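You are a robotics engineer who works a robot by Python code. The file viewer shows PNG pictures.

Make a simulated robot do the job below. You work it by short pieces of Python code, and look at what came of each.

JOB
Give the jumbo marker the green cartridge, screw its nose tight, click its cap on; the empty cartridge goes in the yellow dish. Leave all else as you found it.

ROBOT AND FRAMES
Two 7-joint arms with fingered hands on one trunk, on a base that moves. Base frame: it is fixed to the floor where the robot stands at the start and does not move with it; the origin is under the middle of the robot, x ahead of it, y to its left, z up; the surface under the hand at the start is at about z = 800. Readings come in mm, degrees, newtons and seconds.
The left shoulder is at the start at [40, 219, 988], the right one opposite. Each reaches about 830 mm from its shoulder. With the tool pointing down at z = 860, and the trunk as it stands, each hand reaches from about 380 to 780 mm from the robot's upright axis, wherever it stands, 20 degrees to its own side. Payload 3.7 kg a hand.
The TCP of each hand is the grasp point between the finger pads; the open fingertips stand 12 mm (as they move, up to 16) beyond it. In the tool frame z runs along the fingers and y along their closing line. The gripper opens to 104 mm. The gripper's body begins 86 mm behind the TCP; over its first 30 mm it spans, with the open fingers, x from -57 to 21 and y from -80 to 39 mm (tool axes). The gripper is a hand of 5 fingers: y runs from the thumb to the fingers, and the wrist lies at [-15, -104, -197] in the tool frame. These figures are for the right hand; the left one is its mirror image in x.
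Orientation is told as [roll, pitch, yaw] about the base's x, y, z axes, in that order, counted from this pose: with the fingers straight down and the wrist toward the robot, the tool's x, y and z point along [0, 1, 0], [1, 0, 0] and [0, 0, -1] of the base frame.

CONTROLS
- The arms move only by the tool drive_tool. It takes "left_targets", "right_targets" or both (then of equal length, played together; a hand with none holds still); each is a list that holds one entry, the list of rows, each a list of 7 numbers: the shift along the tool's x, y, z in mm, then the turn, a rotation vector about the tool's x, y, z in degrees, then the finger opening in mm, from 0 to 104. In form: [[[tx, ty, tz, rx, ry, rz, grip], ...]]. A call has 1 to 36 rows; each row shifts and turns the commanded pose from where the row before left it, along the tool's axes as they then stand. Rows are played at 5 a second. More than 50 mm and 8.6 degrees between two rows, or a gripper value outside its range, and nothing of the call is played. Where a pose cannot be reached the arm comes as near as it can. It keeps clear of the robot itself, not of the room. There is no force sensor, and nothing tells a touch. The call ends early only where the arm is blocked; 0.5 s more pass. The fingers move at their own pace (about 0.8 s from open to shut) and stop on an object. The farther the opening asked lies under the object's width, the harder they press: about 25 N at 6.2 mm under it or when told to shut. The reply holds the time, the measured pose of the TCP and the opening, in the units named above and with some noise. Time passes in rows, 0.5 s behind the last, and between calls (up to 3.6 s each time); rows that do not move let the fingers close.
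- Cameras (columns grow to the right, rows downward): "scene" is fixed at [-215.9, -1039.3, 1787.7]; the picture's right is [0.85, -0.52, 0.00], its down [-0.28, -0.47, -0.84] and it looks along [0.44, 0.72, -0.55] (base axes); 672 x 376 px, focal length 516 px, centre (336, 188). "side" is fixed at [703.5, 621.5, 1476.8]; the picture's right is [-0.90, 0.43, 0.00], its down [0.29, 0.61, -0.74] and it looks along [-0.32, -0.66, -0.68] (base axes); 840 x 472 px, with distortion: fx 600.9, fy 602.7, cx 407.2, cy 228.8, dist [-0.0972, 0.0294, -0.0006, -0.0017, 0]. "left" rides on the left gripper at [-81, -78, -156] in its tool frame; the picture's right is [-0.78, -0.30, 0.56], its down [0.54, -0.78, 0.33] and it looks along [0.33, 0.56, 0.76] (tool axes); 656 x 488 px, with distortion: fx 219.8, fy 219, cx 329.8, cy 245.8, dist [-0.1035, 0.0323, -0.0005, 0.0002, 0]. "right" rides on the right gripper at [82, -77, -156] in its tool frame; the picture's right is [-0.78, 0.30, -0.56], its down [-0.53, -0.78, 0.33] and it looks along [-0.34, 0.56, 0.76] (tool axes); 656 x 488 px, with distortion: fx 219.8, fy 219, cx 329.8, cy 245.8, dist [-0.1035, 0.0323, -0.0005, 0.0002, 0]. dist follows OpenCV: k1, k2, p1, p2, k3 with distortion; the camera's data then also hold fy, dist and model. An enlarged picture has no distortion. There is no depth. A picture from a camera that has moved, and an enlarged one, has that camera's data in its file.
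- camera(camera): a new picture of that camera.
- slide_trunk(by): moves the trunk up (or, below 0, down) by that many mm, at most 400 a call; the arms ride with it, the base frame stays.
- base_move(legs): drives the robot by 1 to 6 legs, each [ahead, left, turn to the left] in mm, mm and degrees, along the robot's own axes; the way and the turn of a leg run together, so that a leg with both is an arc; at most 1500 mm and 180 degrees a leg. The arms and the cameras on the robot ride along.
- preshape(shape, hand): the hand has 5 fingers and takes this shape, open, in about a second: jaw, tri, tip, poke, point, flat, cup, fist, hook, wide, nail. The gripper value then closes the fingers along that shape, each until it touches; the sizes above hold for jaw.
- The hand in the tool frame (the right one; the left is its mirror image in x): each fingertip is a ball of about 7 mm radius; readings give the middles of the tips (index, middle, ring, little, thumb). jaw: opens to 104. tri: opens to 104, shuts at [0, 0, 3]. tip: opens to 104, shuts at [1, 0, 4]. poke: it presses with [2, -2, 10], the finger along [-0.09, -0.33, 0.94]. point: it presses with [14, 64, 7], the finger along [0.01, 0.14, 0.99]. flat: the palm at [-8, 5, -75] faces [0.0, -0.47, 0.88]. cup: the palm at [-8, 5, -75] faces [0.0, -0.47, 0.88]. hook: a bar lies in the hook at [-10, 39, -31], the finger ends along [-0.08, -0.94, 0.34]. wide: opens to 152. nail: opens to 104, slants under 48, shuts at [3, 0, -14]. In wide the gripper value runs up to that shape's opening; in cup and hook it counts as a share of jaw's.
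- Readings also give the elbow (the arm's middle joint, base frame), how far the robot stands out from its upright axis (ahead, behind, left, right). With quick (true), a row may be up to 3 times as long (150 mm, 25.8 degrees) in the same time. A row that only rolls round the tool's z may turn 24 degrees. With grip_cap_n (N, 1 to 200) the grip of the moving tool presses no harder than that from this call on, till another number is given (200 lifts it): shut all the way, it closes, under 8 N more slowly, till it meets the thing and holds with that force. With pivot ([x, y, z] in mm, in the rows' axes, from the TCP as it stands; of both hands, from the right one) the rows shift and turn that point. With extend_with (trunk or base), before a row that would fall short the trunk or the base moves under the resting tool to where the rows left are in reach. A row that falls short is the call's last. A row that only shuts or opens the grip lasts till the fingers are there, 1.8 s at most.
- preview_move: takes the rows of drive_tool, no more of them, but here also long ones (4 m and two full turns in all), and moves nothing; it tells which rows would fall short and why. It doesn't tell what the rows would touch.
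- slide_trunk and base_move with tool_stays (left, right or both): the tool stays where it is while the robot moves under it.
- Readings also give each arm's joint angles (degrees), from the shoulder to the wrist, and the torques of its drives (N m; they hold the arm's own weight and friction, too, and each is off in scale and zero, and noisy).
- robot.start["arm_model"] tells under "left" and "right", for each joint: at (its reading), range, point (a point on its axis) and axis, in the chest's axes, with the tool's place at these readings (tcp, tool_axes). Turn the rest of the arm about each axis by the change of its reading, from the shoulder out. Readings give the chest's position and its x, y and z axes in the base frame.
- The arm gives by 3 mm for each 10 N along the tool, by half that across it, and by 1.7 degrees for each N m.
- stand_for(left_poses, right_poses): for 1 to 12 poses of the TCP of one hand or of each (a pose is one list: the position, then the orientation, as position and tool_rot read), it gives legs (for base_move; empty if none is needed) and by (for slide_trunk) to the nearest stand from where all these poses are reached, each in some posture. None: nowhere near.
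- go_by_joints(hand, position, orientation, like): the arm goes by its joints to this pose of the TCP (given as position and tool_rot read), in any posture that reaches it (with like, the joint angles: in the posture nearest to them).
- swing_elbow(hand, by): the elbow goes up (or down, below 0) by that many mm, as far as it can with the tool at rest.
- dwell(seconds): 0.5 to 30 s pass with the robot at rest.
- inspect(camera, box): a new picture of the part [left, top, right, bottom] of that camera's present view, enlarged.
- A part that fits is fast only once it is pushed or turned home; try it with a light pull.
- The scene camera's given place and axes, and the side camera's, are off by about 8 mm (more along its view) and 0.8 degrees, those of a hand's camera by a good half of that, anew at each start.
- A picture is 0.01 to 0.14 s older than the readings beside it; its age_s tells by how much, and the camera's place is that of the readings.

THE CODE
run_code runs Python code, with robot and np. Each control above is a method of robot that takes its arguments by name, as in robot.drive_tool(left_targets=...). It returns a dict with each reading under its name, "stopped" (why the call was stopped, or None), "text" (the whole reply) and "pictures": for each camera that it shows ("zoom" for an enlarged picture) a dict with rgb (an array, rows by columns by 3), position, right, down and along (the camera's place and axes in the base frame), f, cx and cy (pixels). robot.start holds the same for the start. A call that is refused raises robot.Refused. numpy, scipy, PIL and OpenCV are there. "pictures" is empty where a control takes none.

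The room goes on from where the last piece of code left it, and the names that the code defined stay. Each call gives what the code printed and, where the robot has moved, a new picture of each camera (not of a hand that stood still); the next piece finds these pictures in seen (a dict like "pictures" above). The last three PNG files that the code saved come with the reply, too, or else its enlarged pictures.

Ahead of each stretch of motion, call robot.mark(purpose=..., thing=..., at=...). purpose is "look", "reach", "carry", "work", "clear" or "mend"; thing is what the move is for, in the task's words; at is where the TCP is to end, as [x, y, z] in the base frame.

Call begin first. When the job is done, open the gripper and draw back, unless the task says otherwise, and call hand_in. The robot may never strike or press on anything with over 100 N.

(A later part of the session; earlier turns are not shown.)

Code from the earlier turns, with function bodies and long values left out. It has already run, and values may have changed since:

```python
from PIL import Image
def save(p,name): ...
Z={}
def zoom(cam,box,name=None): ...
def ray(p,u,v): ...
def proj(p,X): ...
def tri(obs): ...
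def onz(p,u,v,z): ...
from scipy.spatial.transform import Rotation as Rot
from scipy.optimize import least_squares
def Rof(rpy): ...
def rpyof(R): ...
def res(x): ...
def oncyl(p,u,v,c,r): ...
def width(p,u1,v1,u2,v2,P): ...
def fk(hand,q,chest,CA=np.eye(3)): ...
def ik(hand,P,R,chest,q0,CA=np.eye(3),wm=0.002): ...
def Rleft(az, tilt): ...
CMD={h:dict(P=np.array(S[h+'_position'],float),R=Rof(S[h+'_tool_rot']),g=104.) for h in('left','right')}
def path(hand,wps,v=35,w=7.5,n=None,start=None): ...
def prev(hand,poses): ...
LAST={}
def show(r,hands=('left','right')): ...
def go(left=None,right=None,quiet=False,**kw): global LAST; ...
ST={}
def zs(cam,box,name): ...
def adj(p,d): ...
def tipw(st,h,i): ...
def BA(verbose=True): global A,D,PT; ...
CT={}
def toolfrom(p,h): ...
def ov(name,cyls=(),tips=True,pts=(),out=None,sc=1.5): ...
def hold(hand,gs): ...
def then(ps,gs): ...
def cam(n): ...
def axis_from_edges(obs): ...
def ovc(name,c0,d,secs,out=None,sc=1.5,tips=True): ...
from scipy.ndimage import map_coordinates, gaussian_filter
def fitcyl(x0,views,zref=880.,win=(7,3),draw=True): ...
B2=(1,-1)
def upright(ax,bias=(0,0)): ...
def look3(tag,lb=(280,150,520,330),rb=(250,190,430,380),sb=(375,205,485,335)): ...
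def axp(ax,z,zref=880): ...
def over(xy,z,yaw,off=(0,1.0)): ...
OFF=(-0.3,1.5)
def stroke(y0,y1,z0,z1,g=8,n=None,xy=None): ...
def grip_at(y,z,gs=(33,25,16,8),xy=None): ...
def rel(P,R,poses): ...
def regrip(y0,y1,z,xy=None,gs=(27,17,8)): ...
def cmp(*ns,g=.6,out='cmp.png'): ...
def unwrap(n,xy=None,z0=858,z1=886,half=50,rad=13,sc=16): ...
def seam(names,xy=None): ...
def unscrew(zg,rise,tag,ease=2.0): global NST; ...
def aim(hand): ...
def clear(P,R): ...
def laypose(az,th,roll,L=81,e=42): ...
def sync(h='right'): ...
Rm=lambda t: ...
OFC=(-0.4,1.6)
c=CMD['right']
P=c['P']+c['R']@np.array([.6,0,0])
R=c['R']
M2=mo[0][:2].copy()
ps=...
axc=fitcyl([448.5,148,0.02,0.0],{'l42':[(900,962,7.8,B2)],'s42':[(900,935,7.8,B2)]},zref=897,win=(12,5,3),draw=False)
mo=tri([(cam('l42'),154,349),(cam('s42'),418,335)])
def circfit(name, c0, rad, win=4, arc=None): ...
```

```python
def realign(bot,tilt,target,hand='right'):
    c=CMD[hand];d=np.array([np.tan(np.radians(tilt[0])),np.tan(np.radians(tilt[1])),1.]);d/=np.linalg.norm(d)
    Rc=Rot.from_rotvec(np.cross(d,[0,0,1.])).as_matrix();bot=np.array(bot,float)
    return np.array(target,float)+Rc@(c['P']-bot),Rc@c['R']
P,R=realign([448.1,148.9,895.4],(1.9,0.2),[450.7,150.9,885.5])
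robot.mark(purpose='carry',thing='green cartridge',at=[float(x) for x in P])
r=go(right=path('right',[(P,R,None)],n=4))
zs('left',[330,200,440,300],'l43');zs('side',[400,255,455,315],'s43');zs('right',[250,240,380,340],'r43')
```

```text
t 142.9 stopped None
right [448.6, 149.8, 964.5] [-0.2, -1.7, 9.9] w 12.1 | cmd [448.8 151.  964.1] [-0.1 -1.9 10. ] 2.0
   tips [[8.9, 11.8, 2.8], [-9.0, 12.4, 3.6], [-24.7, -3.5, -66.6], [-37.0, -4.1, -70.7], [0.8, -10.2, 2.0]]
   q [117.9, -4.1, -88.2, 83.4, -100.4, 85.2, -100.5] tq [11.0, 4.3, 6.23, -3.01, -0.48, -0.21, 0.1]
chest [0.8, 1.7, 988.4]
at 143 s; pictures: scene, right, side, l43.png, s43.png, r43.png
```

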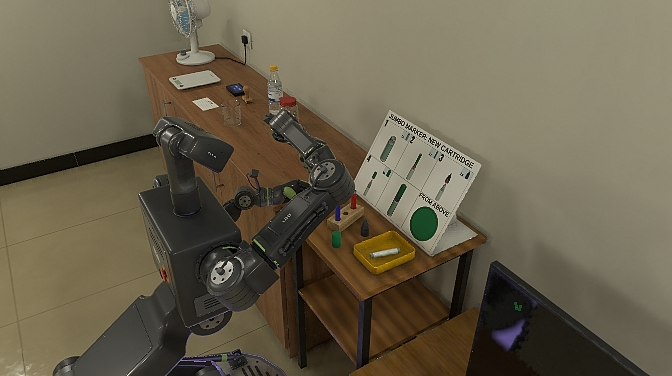

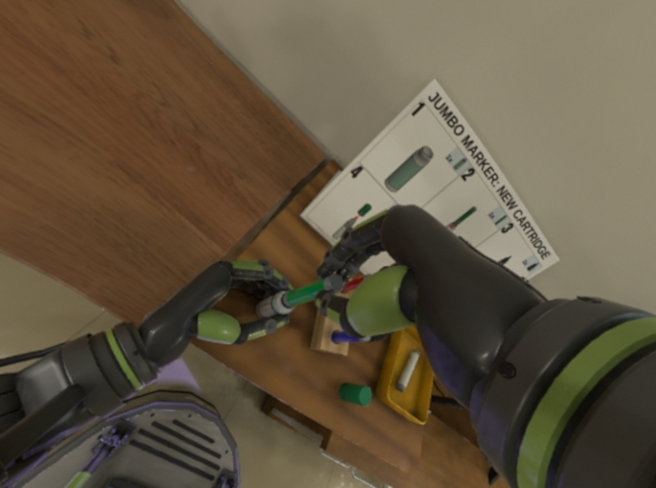

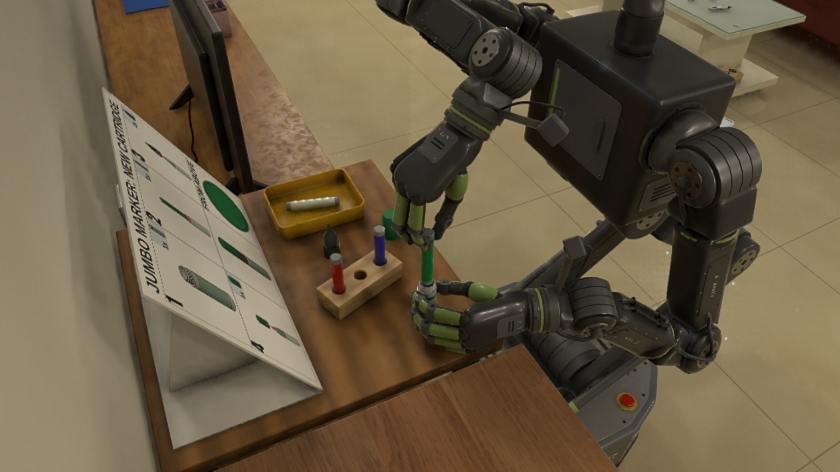

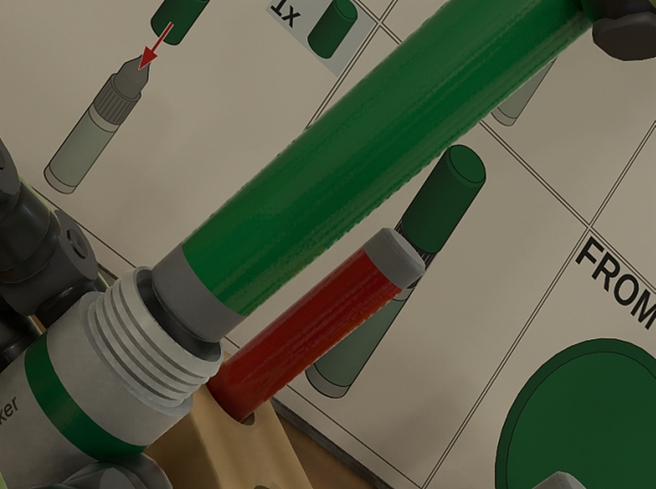

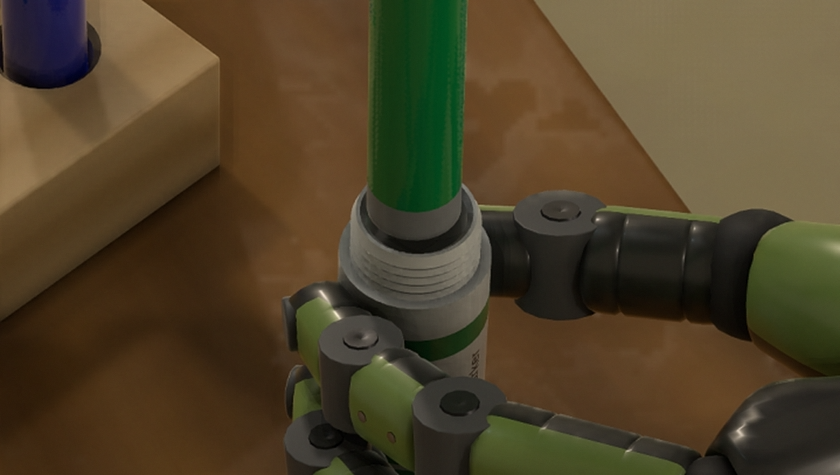

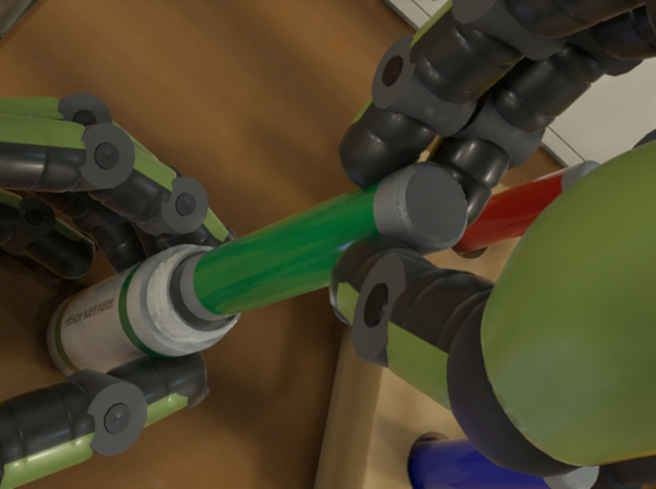

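```python
c=CMD['right'];P=c['P']+[-.2,-.2,0];R=c['R']
robot.mark(purpose='carry',thing='green cartridge',at=[float(P[0]),float(P[1]),899])
r=go(right=[(P-[0,0,dz],R,2) for dz in(2.5,6,11,16)]);show(r,('left',))
zs('left',[330,200,440,300],'l44');zs('side',[400,255,455,315],'s44');
```

```text
t 144.0 stopped None
right [449.7, 148.7, 948.3] [-0.2, -1.6, 9.9] w 12.7 | cmd [448.6 150.8 948.1] [-0.1 -1.9 10. ] 2
   tips [[8.9, 11.8, 2.8], [-9.0, 12.4, 3.6], [-24.7, -3.5, -66.6], [-37.0, -4.1, -70.7], [0.8, -10.2, 2.0]]
   q [116.6, -4.1, -89.5, 84.8, -101.6, 84.2, -99.0] tq [11.31, 5.32, 6.49, -2.34, -0.58, -0.32, 0.1]
chest [0.9, 1.8, 988.4]
t 144.0 stopped None
left [451.2, 146.1, 855.7] [-82.5, -5.6, 29.9] w 20.2 | cmd [450.7 146.4 855.6] [-82.4  -5.7  29.9] 10.0
   tips [[-5.7, 16.7, 2.0], [9.9, 18.5, 3.7], [27.1, 16.5, 0.1], [41.7, 16.8, -12.4], [0.1, -14.3, 1.9]]
   q [-5.7, 13.0, 4.8, 137.2, 37.6, -45.5, 66.1] tq [3.76, 2.82, 0.35, 7.33, 0.11, 0.65, -0.09]
chest [0.9, 1.8, 988.4]
at 144 s; pictures: scene, right, side, l44.png, s44.png
```

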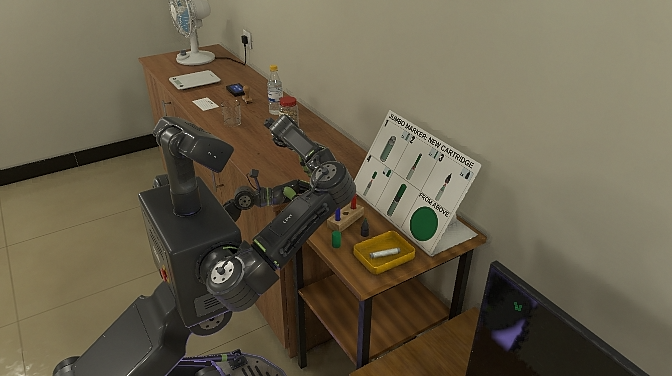

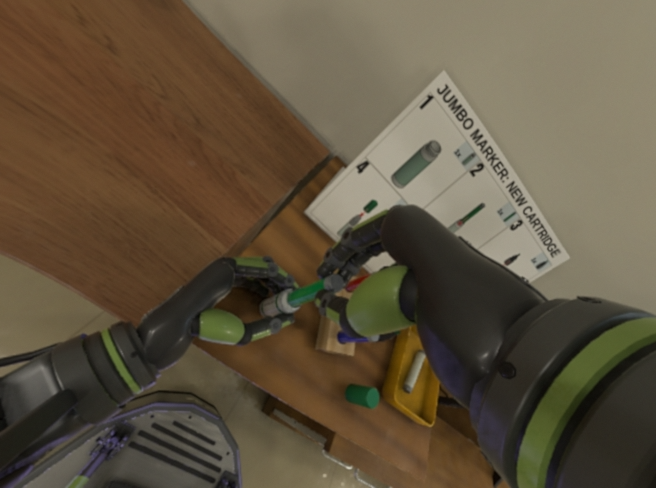

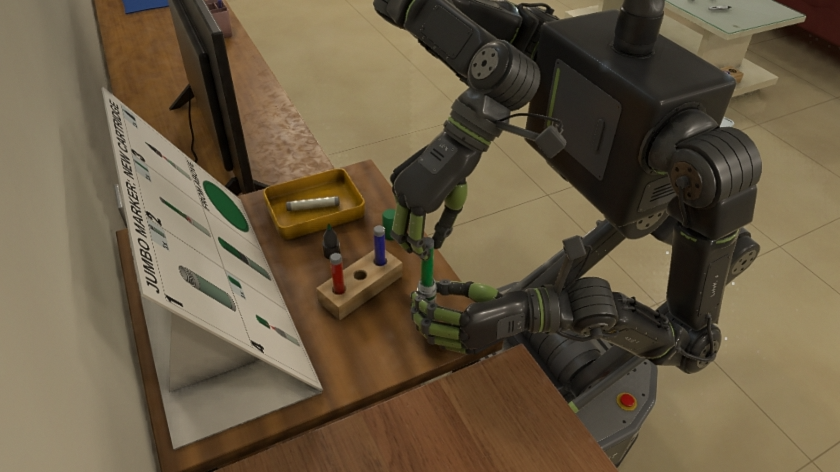

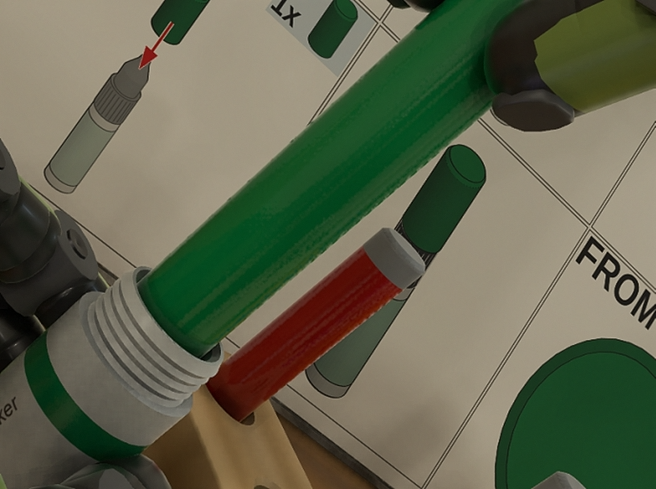

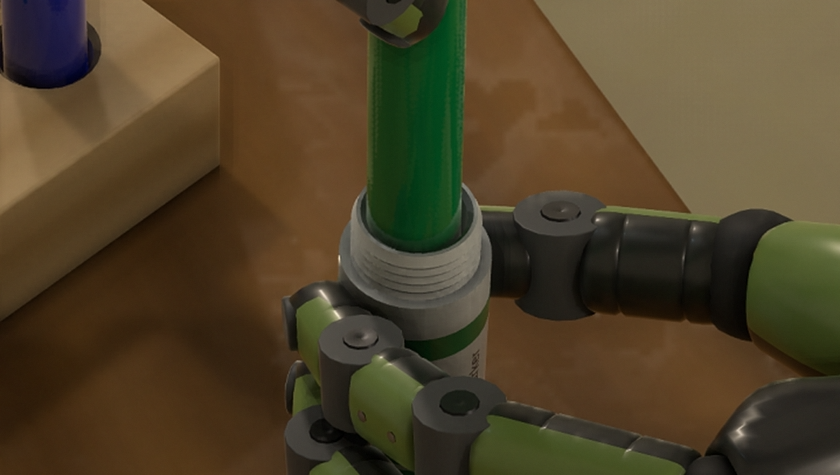

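```python
c=CMD['right'];P=c['P'].copy();R=c['R']
r=go(right=[(np.r_[P[:2],z],R,2) for z in(942,932,921,911,904,900,898.3)])
robot.mark(purpose='clear',thing='green cartridge',at=[float(P[0]),float(P[1]),898.3])
r=go(right=hold('right',[18,26,34]),grip_cap_n=200)
zs('left',[320,190,450,300],'l45');zs('side',[380,225,470,325],'s45');zs('right',[260,230,400,345],'r45')
```

```text
t 145.7 stopped None
right [448.1, 150.1, 898.2] [-0.1, -1.7, 9.9] w 12.8 | cmd [448.6 150.8 898.3] [-0.1 -1.9 10. ] 2
   tips [[8.9, 11.8, 2.8], [-9.0, 12.4, 3.6], [-24.7, -3.5, -66.6], [-37.0, -4.1, -70.7], [0.8, -10.2, 2.0]]
   q [112.6, -3.9, -93.5, 89.1, -106.1, 81.3, -93.9] tq [10.72, 3.45, 5.44, -2.71, -0.4, -0.07, 0.12]
chest [0.8, 1.7, 988.4]
t 147.5 stopped None
right [449.1, 150.2, 899.0] [-0.2, -1.7, 9.9] w 32.5 | cmd [448.6 150.8 898.3] [-0.1 -1.9 10. ] 34
   tips [[8.4, 24.2, 4.3], [-8.8, 24.6, 4.2], [-25.0, -7.5, -56.1], [-36.1, -8.0, -62.4], [0.1, -25.0, 3.5]]
   q [112.6, -3.9, -93.6, 89.1, -106.0, 81.3, -93.9] tq [11.06, 4.21, 5.88, -2.67, -0.52, -0.18, 0.12]
chest [0.8, 1.7, 988.4]
at 148 s; pictures: scene, right, side, l45.png, s45.png, r45.png
```

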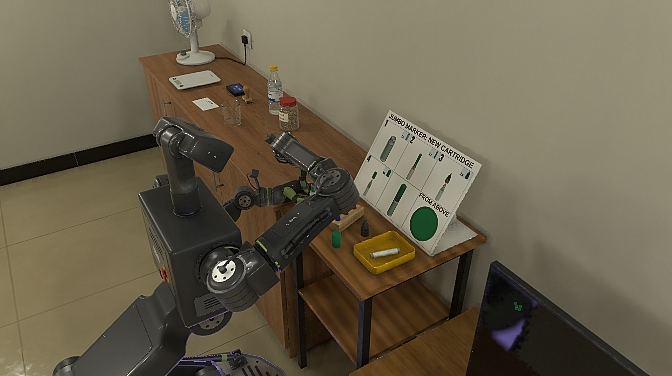

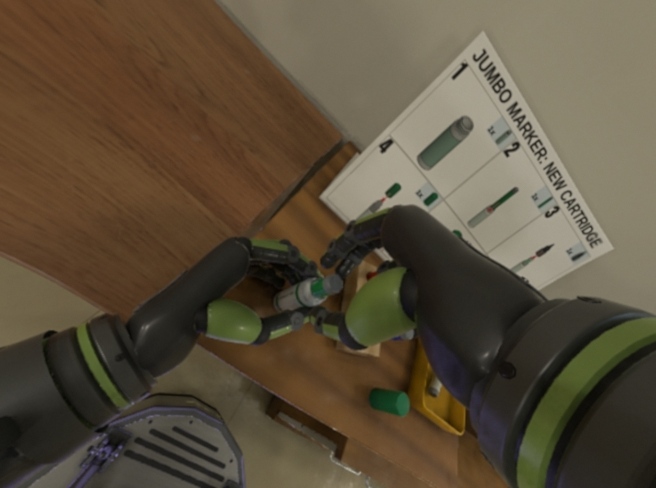

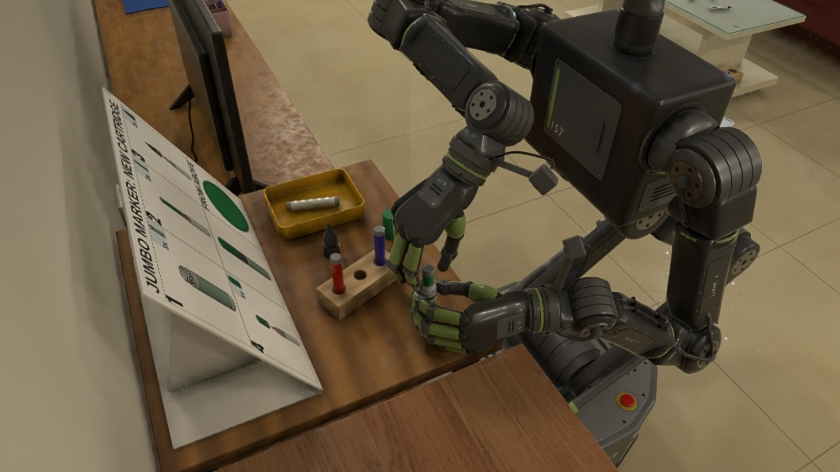

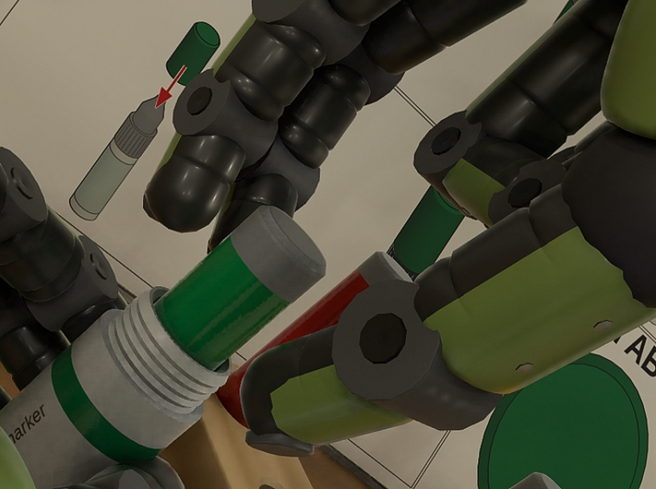

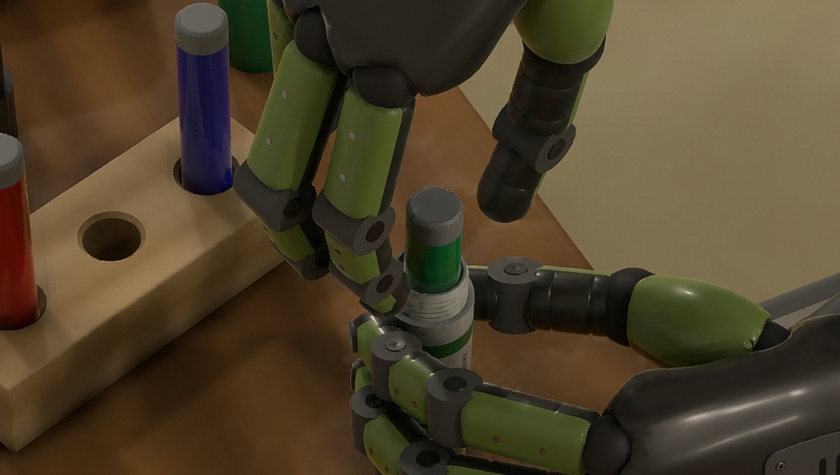

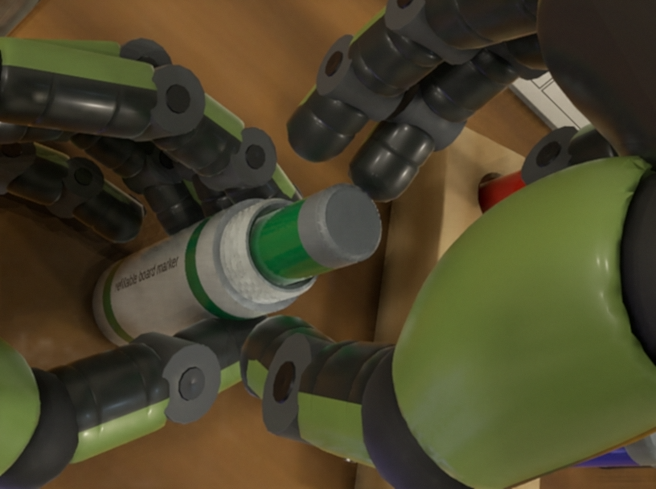

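```python
print(tri([(cam('l45'),296,238),(cam('s45'),435,206)]))
NOSE=np.array([523.7,-31.7]);c=CMD['right']['P'].copy()
ps=path('right',[(np.r_[c[:2],922],None,36),(np.r_[c[:2]+[6,-14],940],Rof([0,0,12]),38),([495,50,943],Rof([0,0,16]),42),([520,-26,910],Rof([0,0,20]),44),over(NOSE,865,20,OFF)+(44,),over(NOSE,818.3,20,OFF)+(42,)],v=28)
robot.mark(purpose='reach',thing='nose of the jumbo marker',at=[522,-32,818])
r=go(right=ps)
zs('side',[295,200,375,275],'s46');zs('right',[260,230,400,345],'r46');zs('left',[320,200,440,300],'l46');
```

```text
(array([449.8, 151.1, 908. ]), [0.1, 0.1])
t 151.7 stopped None
right [524.1, -34.2, 819.3] [-0.1, -0.1, 20.0] w 42.1 | cmd [522.2 -31.9 818.3] [ 0.  0. 20.] 42.0
   tips [[8.5, 29.4, 4.1], [-8.8, 29.4, 4.3], [-24.8, -6.9, -56.0], [-36.1, -8.0, -62.4], [-0.1, -29.4, 3.1]]
   q [99.2, 29.2, -96.3, 102.4, -114.3, 65.6, -119.5] tq [11.83, -0.11, 7.35, -0.91, -0.46, -0.39, 0.23]
chest [1.4, 0.4, 987.2]
at 152 s; pictures: scene, right, side, s46.png, r46.png, l46.png
```

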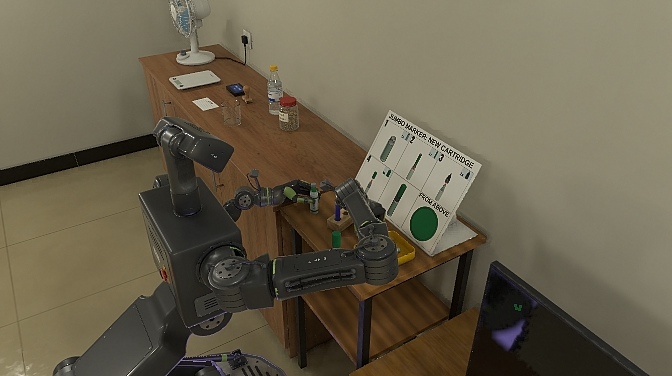

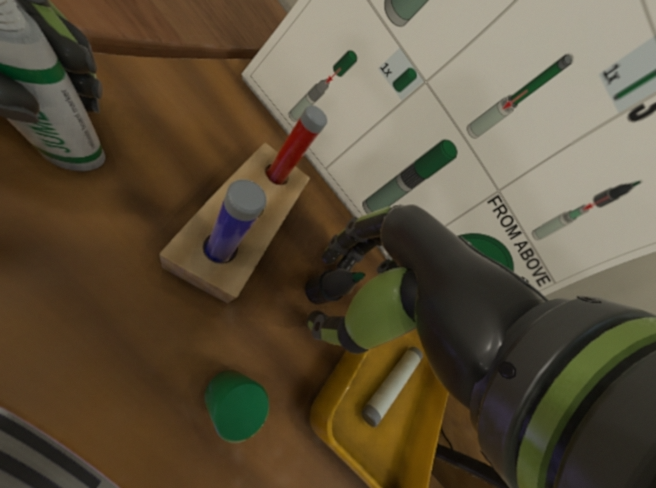

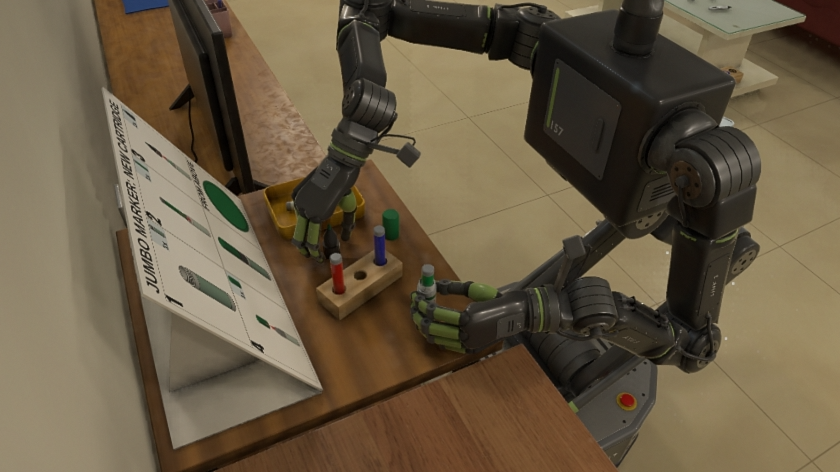

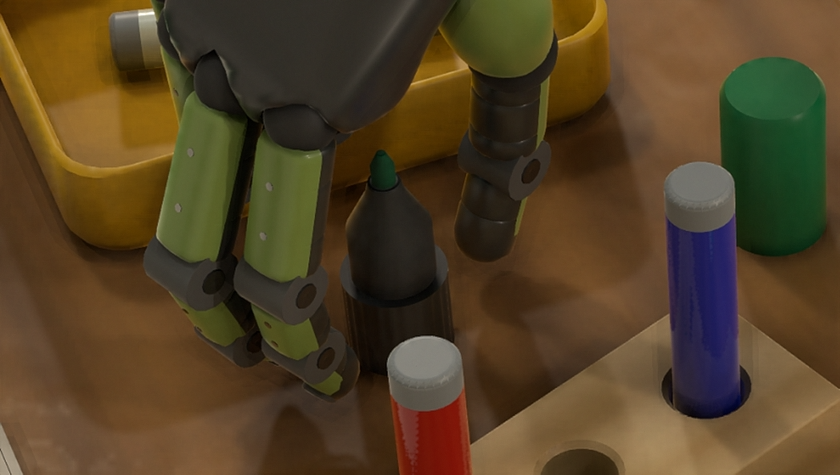

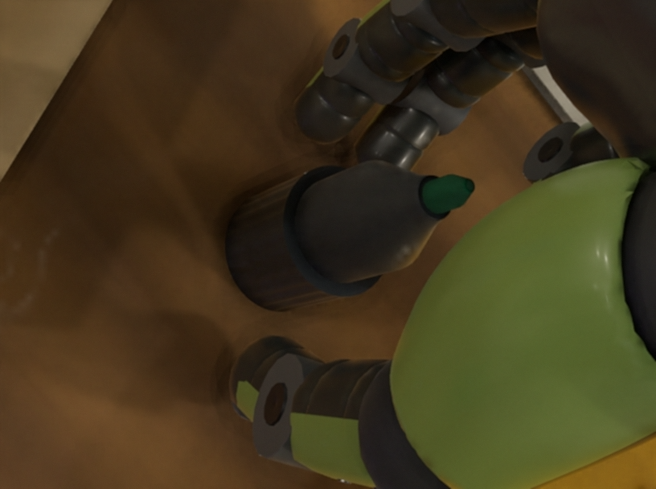

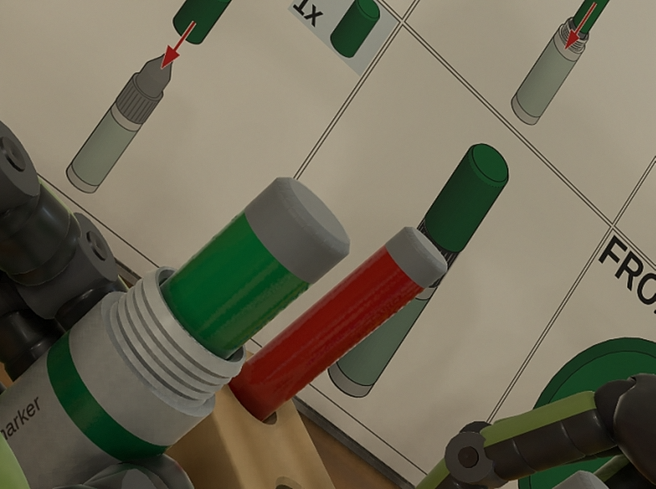

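```python
nb=tri([(cam('s46'),381,152),(cam('r46'),470,186)]);ti=tri([(cam('s46'),333,374),(cam('r46'),326,112)]);tt=tri([(cam('s46'),485,234),(cam('r46'),273,378)])
print(nb,ti,tt,[tipw(LAST,'right',i).round(1) for i in(0,4)])
R=Rof(LAST['right_tool_rot']);T=np.array(LAST['right_fingertips'])
Pe=((ti[0]-R@T[0])+(tt[0]-R@T[4]))/2;print('TCP by pictures',Pe.round(1),'nib in tool',(R.T@(nb[0]-Pe)).round(1))
ov('s46',[([523.7,-31.7,824.5],13),([523.7,-31.7,864.3],.5)],sc=1.2)
```

```text
(array([523.7, -33.5, 862.7]), [0.1, 0.1]) (array([547.3, -16. , 813.7]), [0.7, 0.7]) (array([496.1, -44.9, 814.5]), [0.1, 0.1]) [array([548.8, -16.2, 815.2]), array([496.5, -44.4, 816.1])]
TCP by pictures [523.1 -34.4 817.7] nib in tool [  0.6   0.9 -45. ]
at 152 s; pictures: s46_ov.png
```

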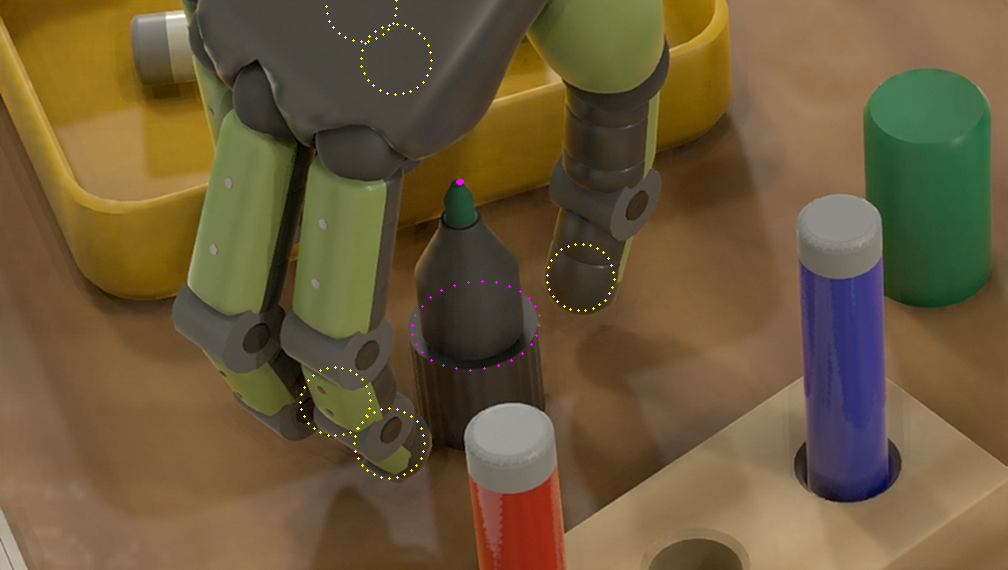

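```python
c=CMD['right'];P=c['P']+c['R']@np.array([.7,-.4,0]);R=c['R']
go(right=[(P,R,g) for g in(35,29,23,16,8)])
M=np.array([450.5,150.8])
ps=[(P+[0,0,dz],R,8) for dz in(4,14)]
ps+=path('right',[(P+[0,2,55],Rof([0,0,24]),None),([514,-5,925],Rof([0,0,35]),None),([485,75,955],Rof([0,0,52]),None),(np.r_[M+[2,-12],954],Rof([0,0,63]),None),over(M+[0,-.7],935,66,OFF)+(None,)],v=28,start=dict(P=ps[-1][0],R=R,g=8))
print(len(ps),prev('right',ps)[:50])
robot.mark(purpose='carry',thing='nose of the jumbo marker',at=[450,149,935])
r=go(right=ps)
zs('left',[330,160,480,300],'l47');zs('side',[390,235,465,315],'s47');zs('right',[260,230,400,345],'r47')
```

```text
t 153.8 stopped None
right [523.5, -32.5, 820.1] [-0.1, -0.1, 20.0] w 21.8 | cmd [521.6 -31.4 818.3] [ 0.  0. 20.] 8
   tips [[9.0, 18.2, 4.3], [-8.8, 17.9, 3.8], [-25.7, -5.9, -65.2], [-36.8, -5.8, -70.7], [1.5, -13.8, 2.6]]
   q [99.2, 29.0, -96.3, 102.5, -114.4, 65.7, -119.4] tq [11.8, 0.86, 6.92, -0.89, -0.36, -0.43, 0.15]
chest [1.3, 0.4, 987.2]
16 every row is in reach
right fingertips at the last
t 158.0 stopped None
right [449.7, 148.9, 932.7] [-0.1, 0.0, 66.1] w 20.1 | cmd [449.6 148.9 935. ] [ 0.  0. 66.] 8.0
   tips [[8.5, 18.5, 4.6], [-8.8, 17.9, 3.8], [-24.7, -4.4, -66.0], [-36.5, -5.0, -69.8], [1.5, -13.8, 2.6]]
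   q [104.1, 5.7, -81.5, 82.6, -85.9, 65.3, -165.8] tq [12.09, 2.53, 6.83, -1.71, -0.1, -0.77, 0.19]
chest [0.7, 1.0, 989.3]
at 158 s; pictures: scene, right, side, l47.png, s47.png, r47.png
```

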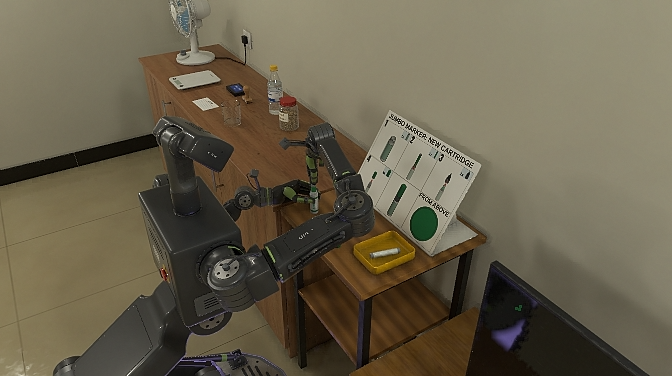

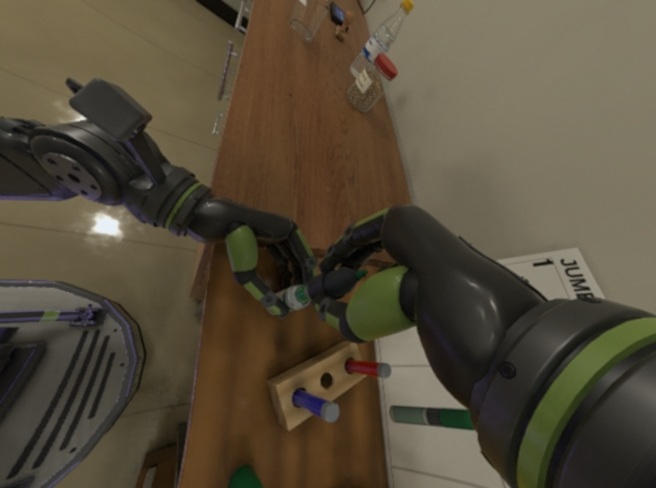

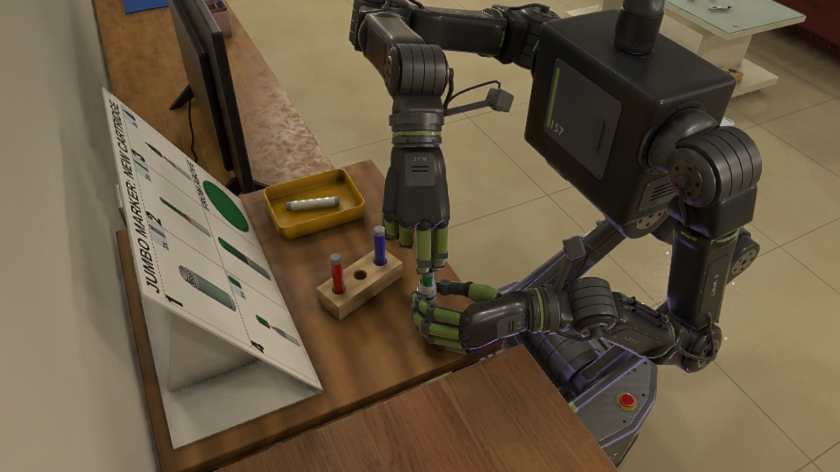

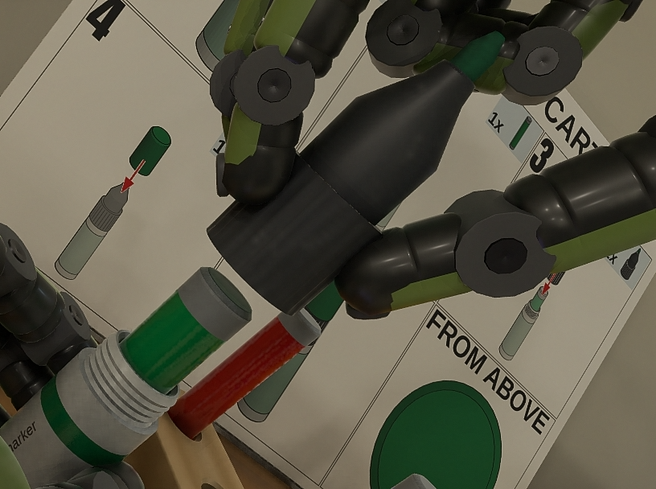

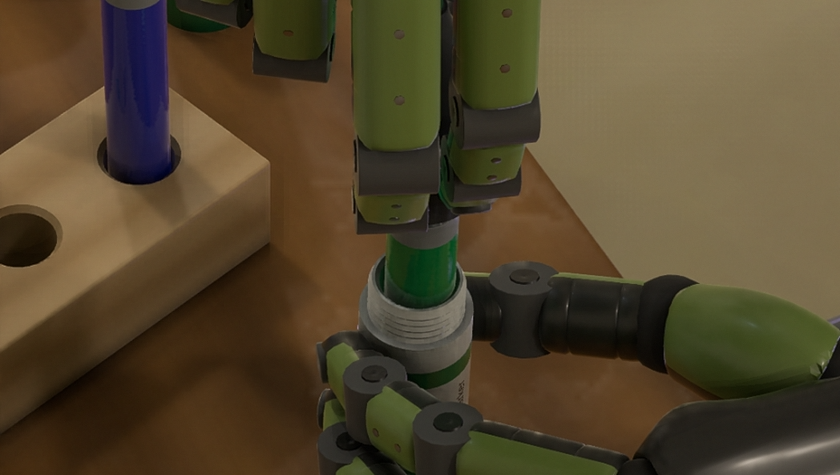

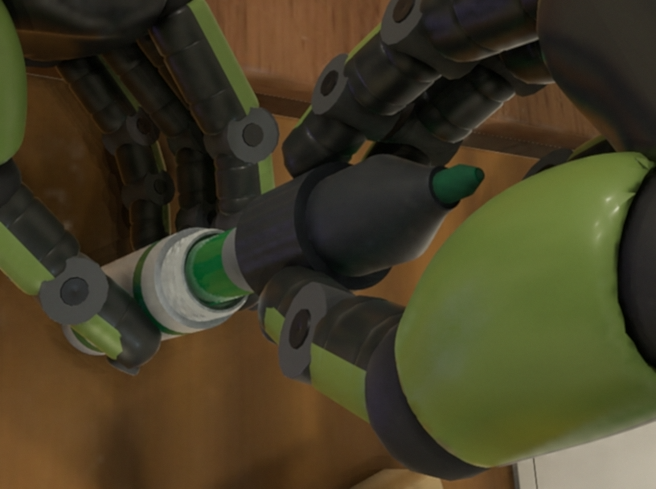

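```python
zs('scene',[290,150,345,220],'c14')
nb=tri([(cam('l47'),501,36),(cam('r47'),480,175)]);print('nib',nb)
print('cart top',tri([(cam('l47'),229,292),(cam('s45'),435,206)]))
axn=fitcyl([450.5,151,0,0.03],{'l47':[(917,938,13,B2),(942,952,10.5,B2)],'r47':[(917,938,13,B2),(942,952,10.5,B2)],'c14':[(917,930,13,B2)]},zref=915,win=(10,5,3))
Image.open('fit.png').save('fit1.png')
ax=fitcyl([450.5,150.8,0,0],{'l47':[(850,871,13,B2)],'r47':[(804,871,13,B2)],'c14':[(808,871,13,B2)],'s47':[(850,871,13,B2)]},win=(10,5,3))
Image.open('fit.png').save('fit2.png')
```

```text
nib (array([452.8, 151.9, 978.4]), [0.3, 0.3])
cart top (array([449.9, 151.2, 908.5]), [0.4, 0.4])
axis [450.3  151.14] tilt deg [3.13 0.43] {('l47', 13, 1): (-0.16, 11), ('l47', 13, -1): (0.05, 8), ('l47', 10.5, 1): (0.04, 6), ('l47', 10.5, -1): (-0.0, 6), ('r47', 13, -1): (-0.43, 8), ('r47', 13, 1): (0.23, 4), ('r47', 10.5, 1): (0.17, 6), ('r47', 10.5, -1): (0.09, 6), ('c14', 13, 1): (0.07, 7), ('c14', 13, -1): (0.21, 7)}
axis [450.77 150.73] tilt deg [0.68 1.17] {('l47', 13, -1): (0.16, 11), ('l47', 13, 1): (-0.15, 8), ('r47', 13, 1): (0.12, 20), ('r47', 13, -1): (-0.05, 28), ('c14', 13, 1): (0.0, 31), ('c14', 13, -1): (0.17, 24), ('s47', 13, 1): (-0.01, 10), ('s47', 13, -1): (0.03, 9)}
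at 158 s; pictures: c14.png, fit1.png
```

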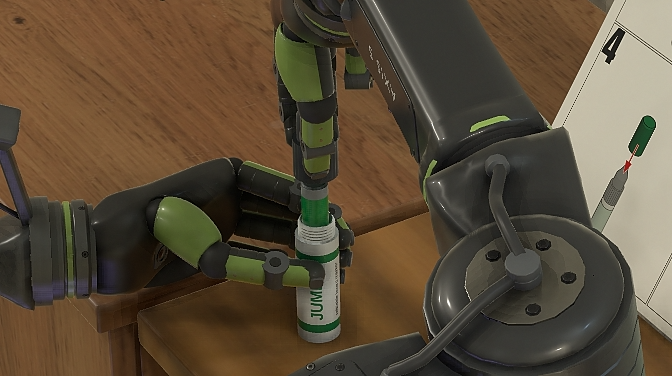

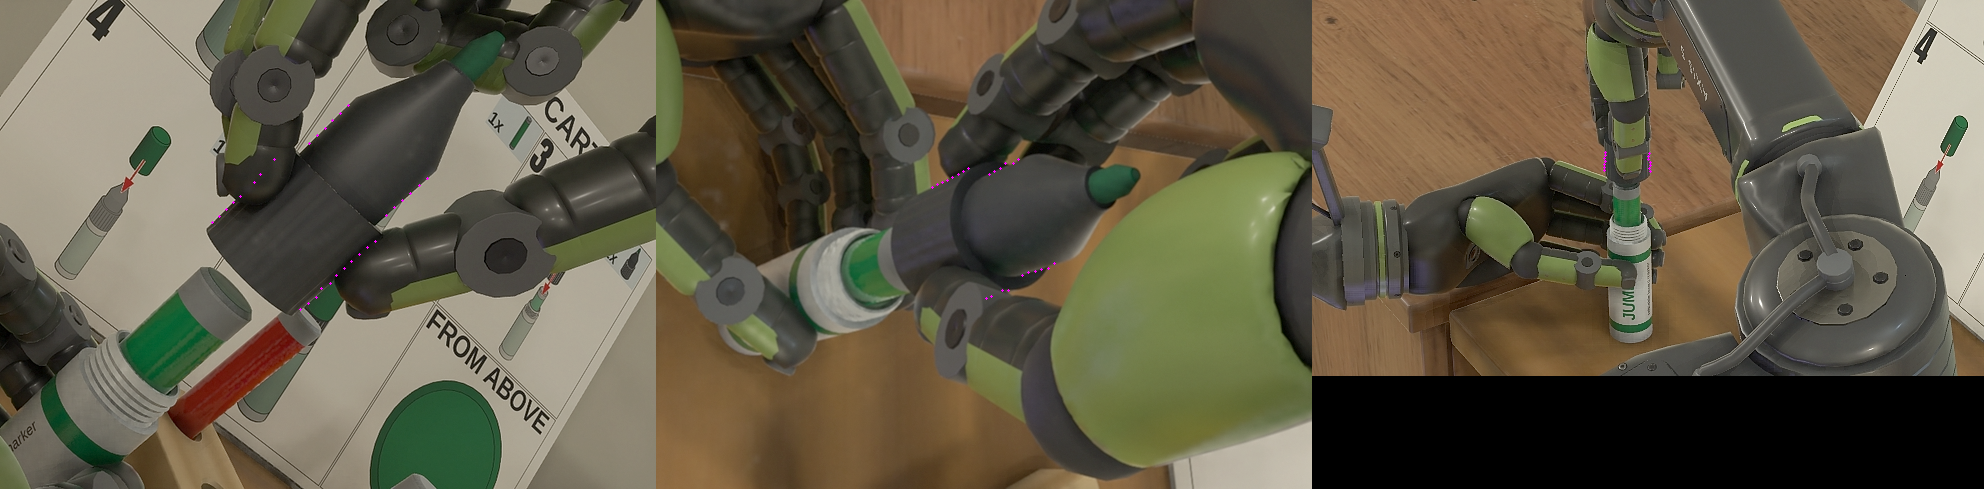

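```python
P,R=realign([450.3,151.1,914.5],(1.8,0.0),[450.6,150.8,910.5])
ps=path('right',[(P,R,None)],n=2)+[(P-[0,0,dz],R,8) for dz in(5,11,17,22,25.5)]
robot.mark(purpose='carry',thing='nose of the jumbo marker',at=[float(x) for x in ps[-1][0]])
r=go(right=ps);show(r,('left',))
zs('left',[320,185,440,300],'l48');zs('right',[260,240,390,340],'r48');zs('scene',[290,160,345,220],'c15')
```

```text
t 159.7 stopped None
right [450.3, 146.4, 906.1] [-1.5, -0.6, 66.1] w 19.8 | cmd [449.3 148.6 905.5] [-1.6 -0.7 66. ] 8
   tips [[8.5, 18.5, 4.6], [-9.8, 17.8, 4.1], [-24.7, -4.4, -66.0], [-36.5, -5.0, -69.8], [-1.0, -14.2, 2.1]]
   q [102.0, 6.9, -83.8, 86.3, -90.0, 62.2, -163.7] tq [12.0, 3.06, 6.98, -1.24, -0.24, -0.65, 0.05]
chest [0.6, 1.0, 989.3]
t 159.7 stopped None
left [450.9, 146.7, 856.0] [-82.4, -5.8, 30.1] w 20.1 | cmd [450.7 146.4 855.6] [-82.4  -5.7  29.9] 10.0
   tips [[-5.3, 17.3, 3.3], [9.9, 18.5, 3.7], [27.0, 16.9, 0.3], [41.7, 16.8, -12.4], [0.1, -14.3, 1.9]]
   q [-5.8, 13.1, 4.7, 137.0, 37.7, -45.2, 65.9] tq [3.38, 2.74, 0.41, 7.11, -0.02, 0.52, -0.09]
chest [0.6, 1.0, 989.3]
at 160 s; pictures: scene, right, side, l48.png, r48.png, c15.png
```

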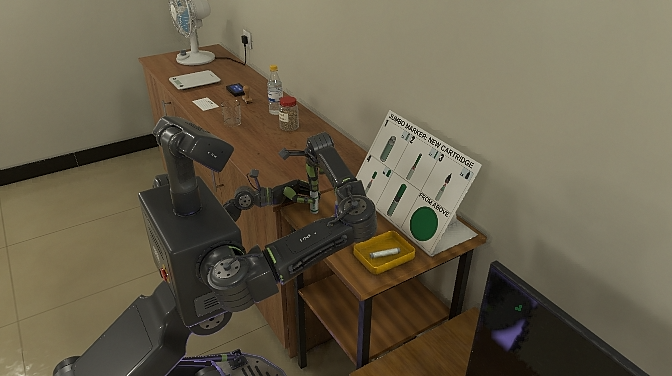

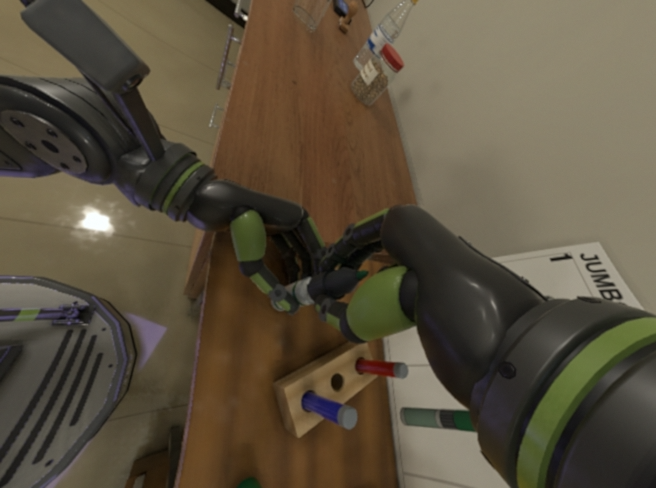

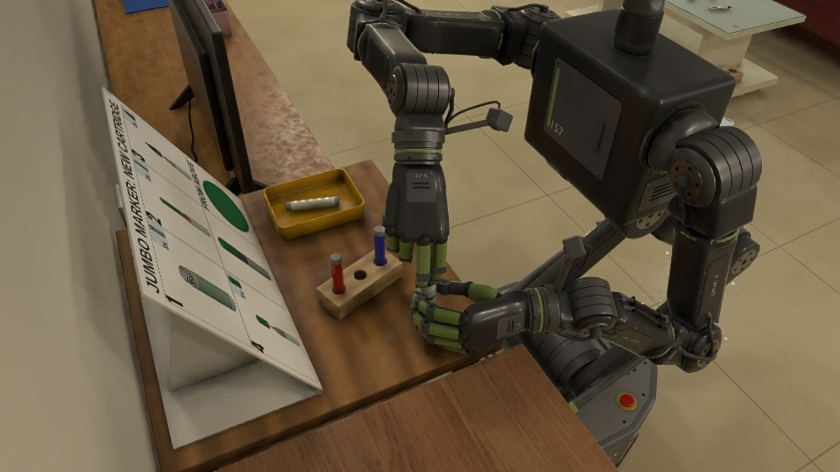

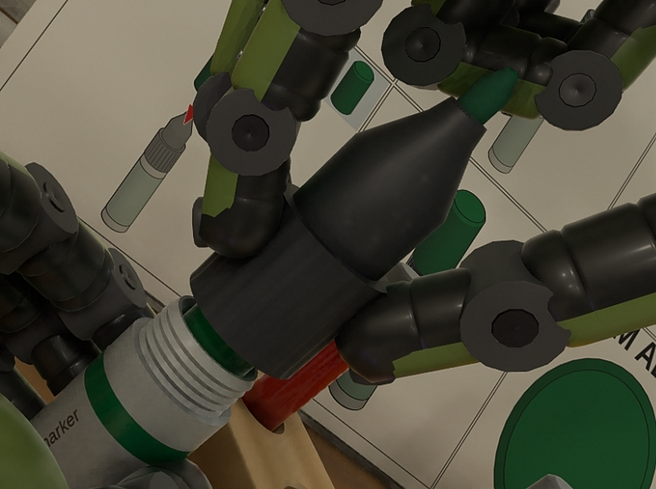

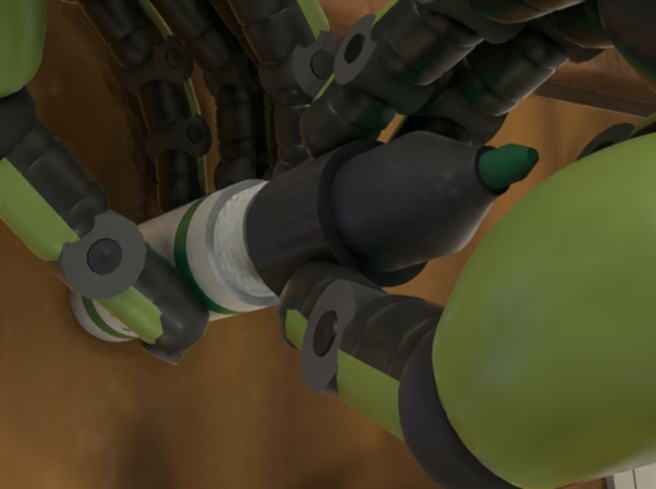

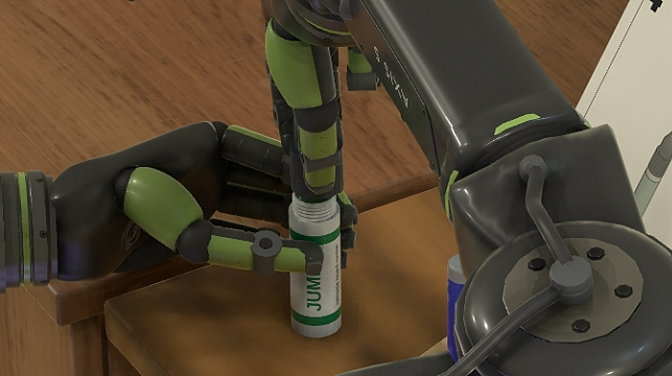

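```python
print('nib',tri([(cam('l48'),514,73),(cam('r48'),534,156)]))
axn=fitcyl([450.5,150,0,0.0],{'l48':[(888,894,13,B2),(913,923,10.5,B2)],'r48':[(888,908,13,B2),(913,923,10.5,B2)],'c15':[(888,900,13,B2)]},zref=886,win=(10,5,3),draw=False)
ax=fitcyl([450.5,150.8,0,0],{'l48':[(850,871,13,B2)],'r48':[(804,871,13,B2)],'c15':[(808,871,13,B2)]},zref=882,win=(10,5,3),draw=False)
ov('l48',[(axp(axn,886,886),13),(axp(axn,910,886),13),(axp(axn,950,886),.5),(axp(ax,882,882),10.7),(axp(ax,872,882),13)],False,sc=1.6)
ov('r48',[(axp(axn,886,886),13),(axp(axn,910,886),13),(axp(axn,950,886),.5),(axp(ax,882,882),10.7),(axp(ax,872,882),13)],False,sc=1.6)
```

```text
nib (array([451.8, 149.6, 950.3]), [0.4, 0.4])
axis [451.51 148.64] tilt deg [1.67 0.94] {('l48', 13, 1): (0.07, 4), ('l48', 13, -1): (0.15, 4), ('l48', 10.5, 1): (0.02, 6), ('l48', 10.5, -1): (-0.03, 6), ('r48', 13, -1): (-0.06, 11), ('r48', 13, 1): (-0.01, 2), ('r48', 10.5, -1): (0.03, 6), ('r48', 10.5, 1): (0.22, 2), ('c15', 13, 1): (0.15, 7), ('c15', 13, -1): (0.61, 7)}
axis [451.18 150.23] tilt deg [0.77 0.55] {('l48', 13, -1): (0.12, 11), ('l48', 13, 1): (-0.1, 8), ('r48', 13, 1): (0.34, 21), ('r48', 13, -1): (-0.04, 27), ('c15', 13, 1): (0.07, 32), ('c15', 13, -1): (0.22, 23)}
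at 160 s; pictures: l48_ov.png, r48_ov.png
```

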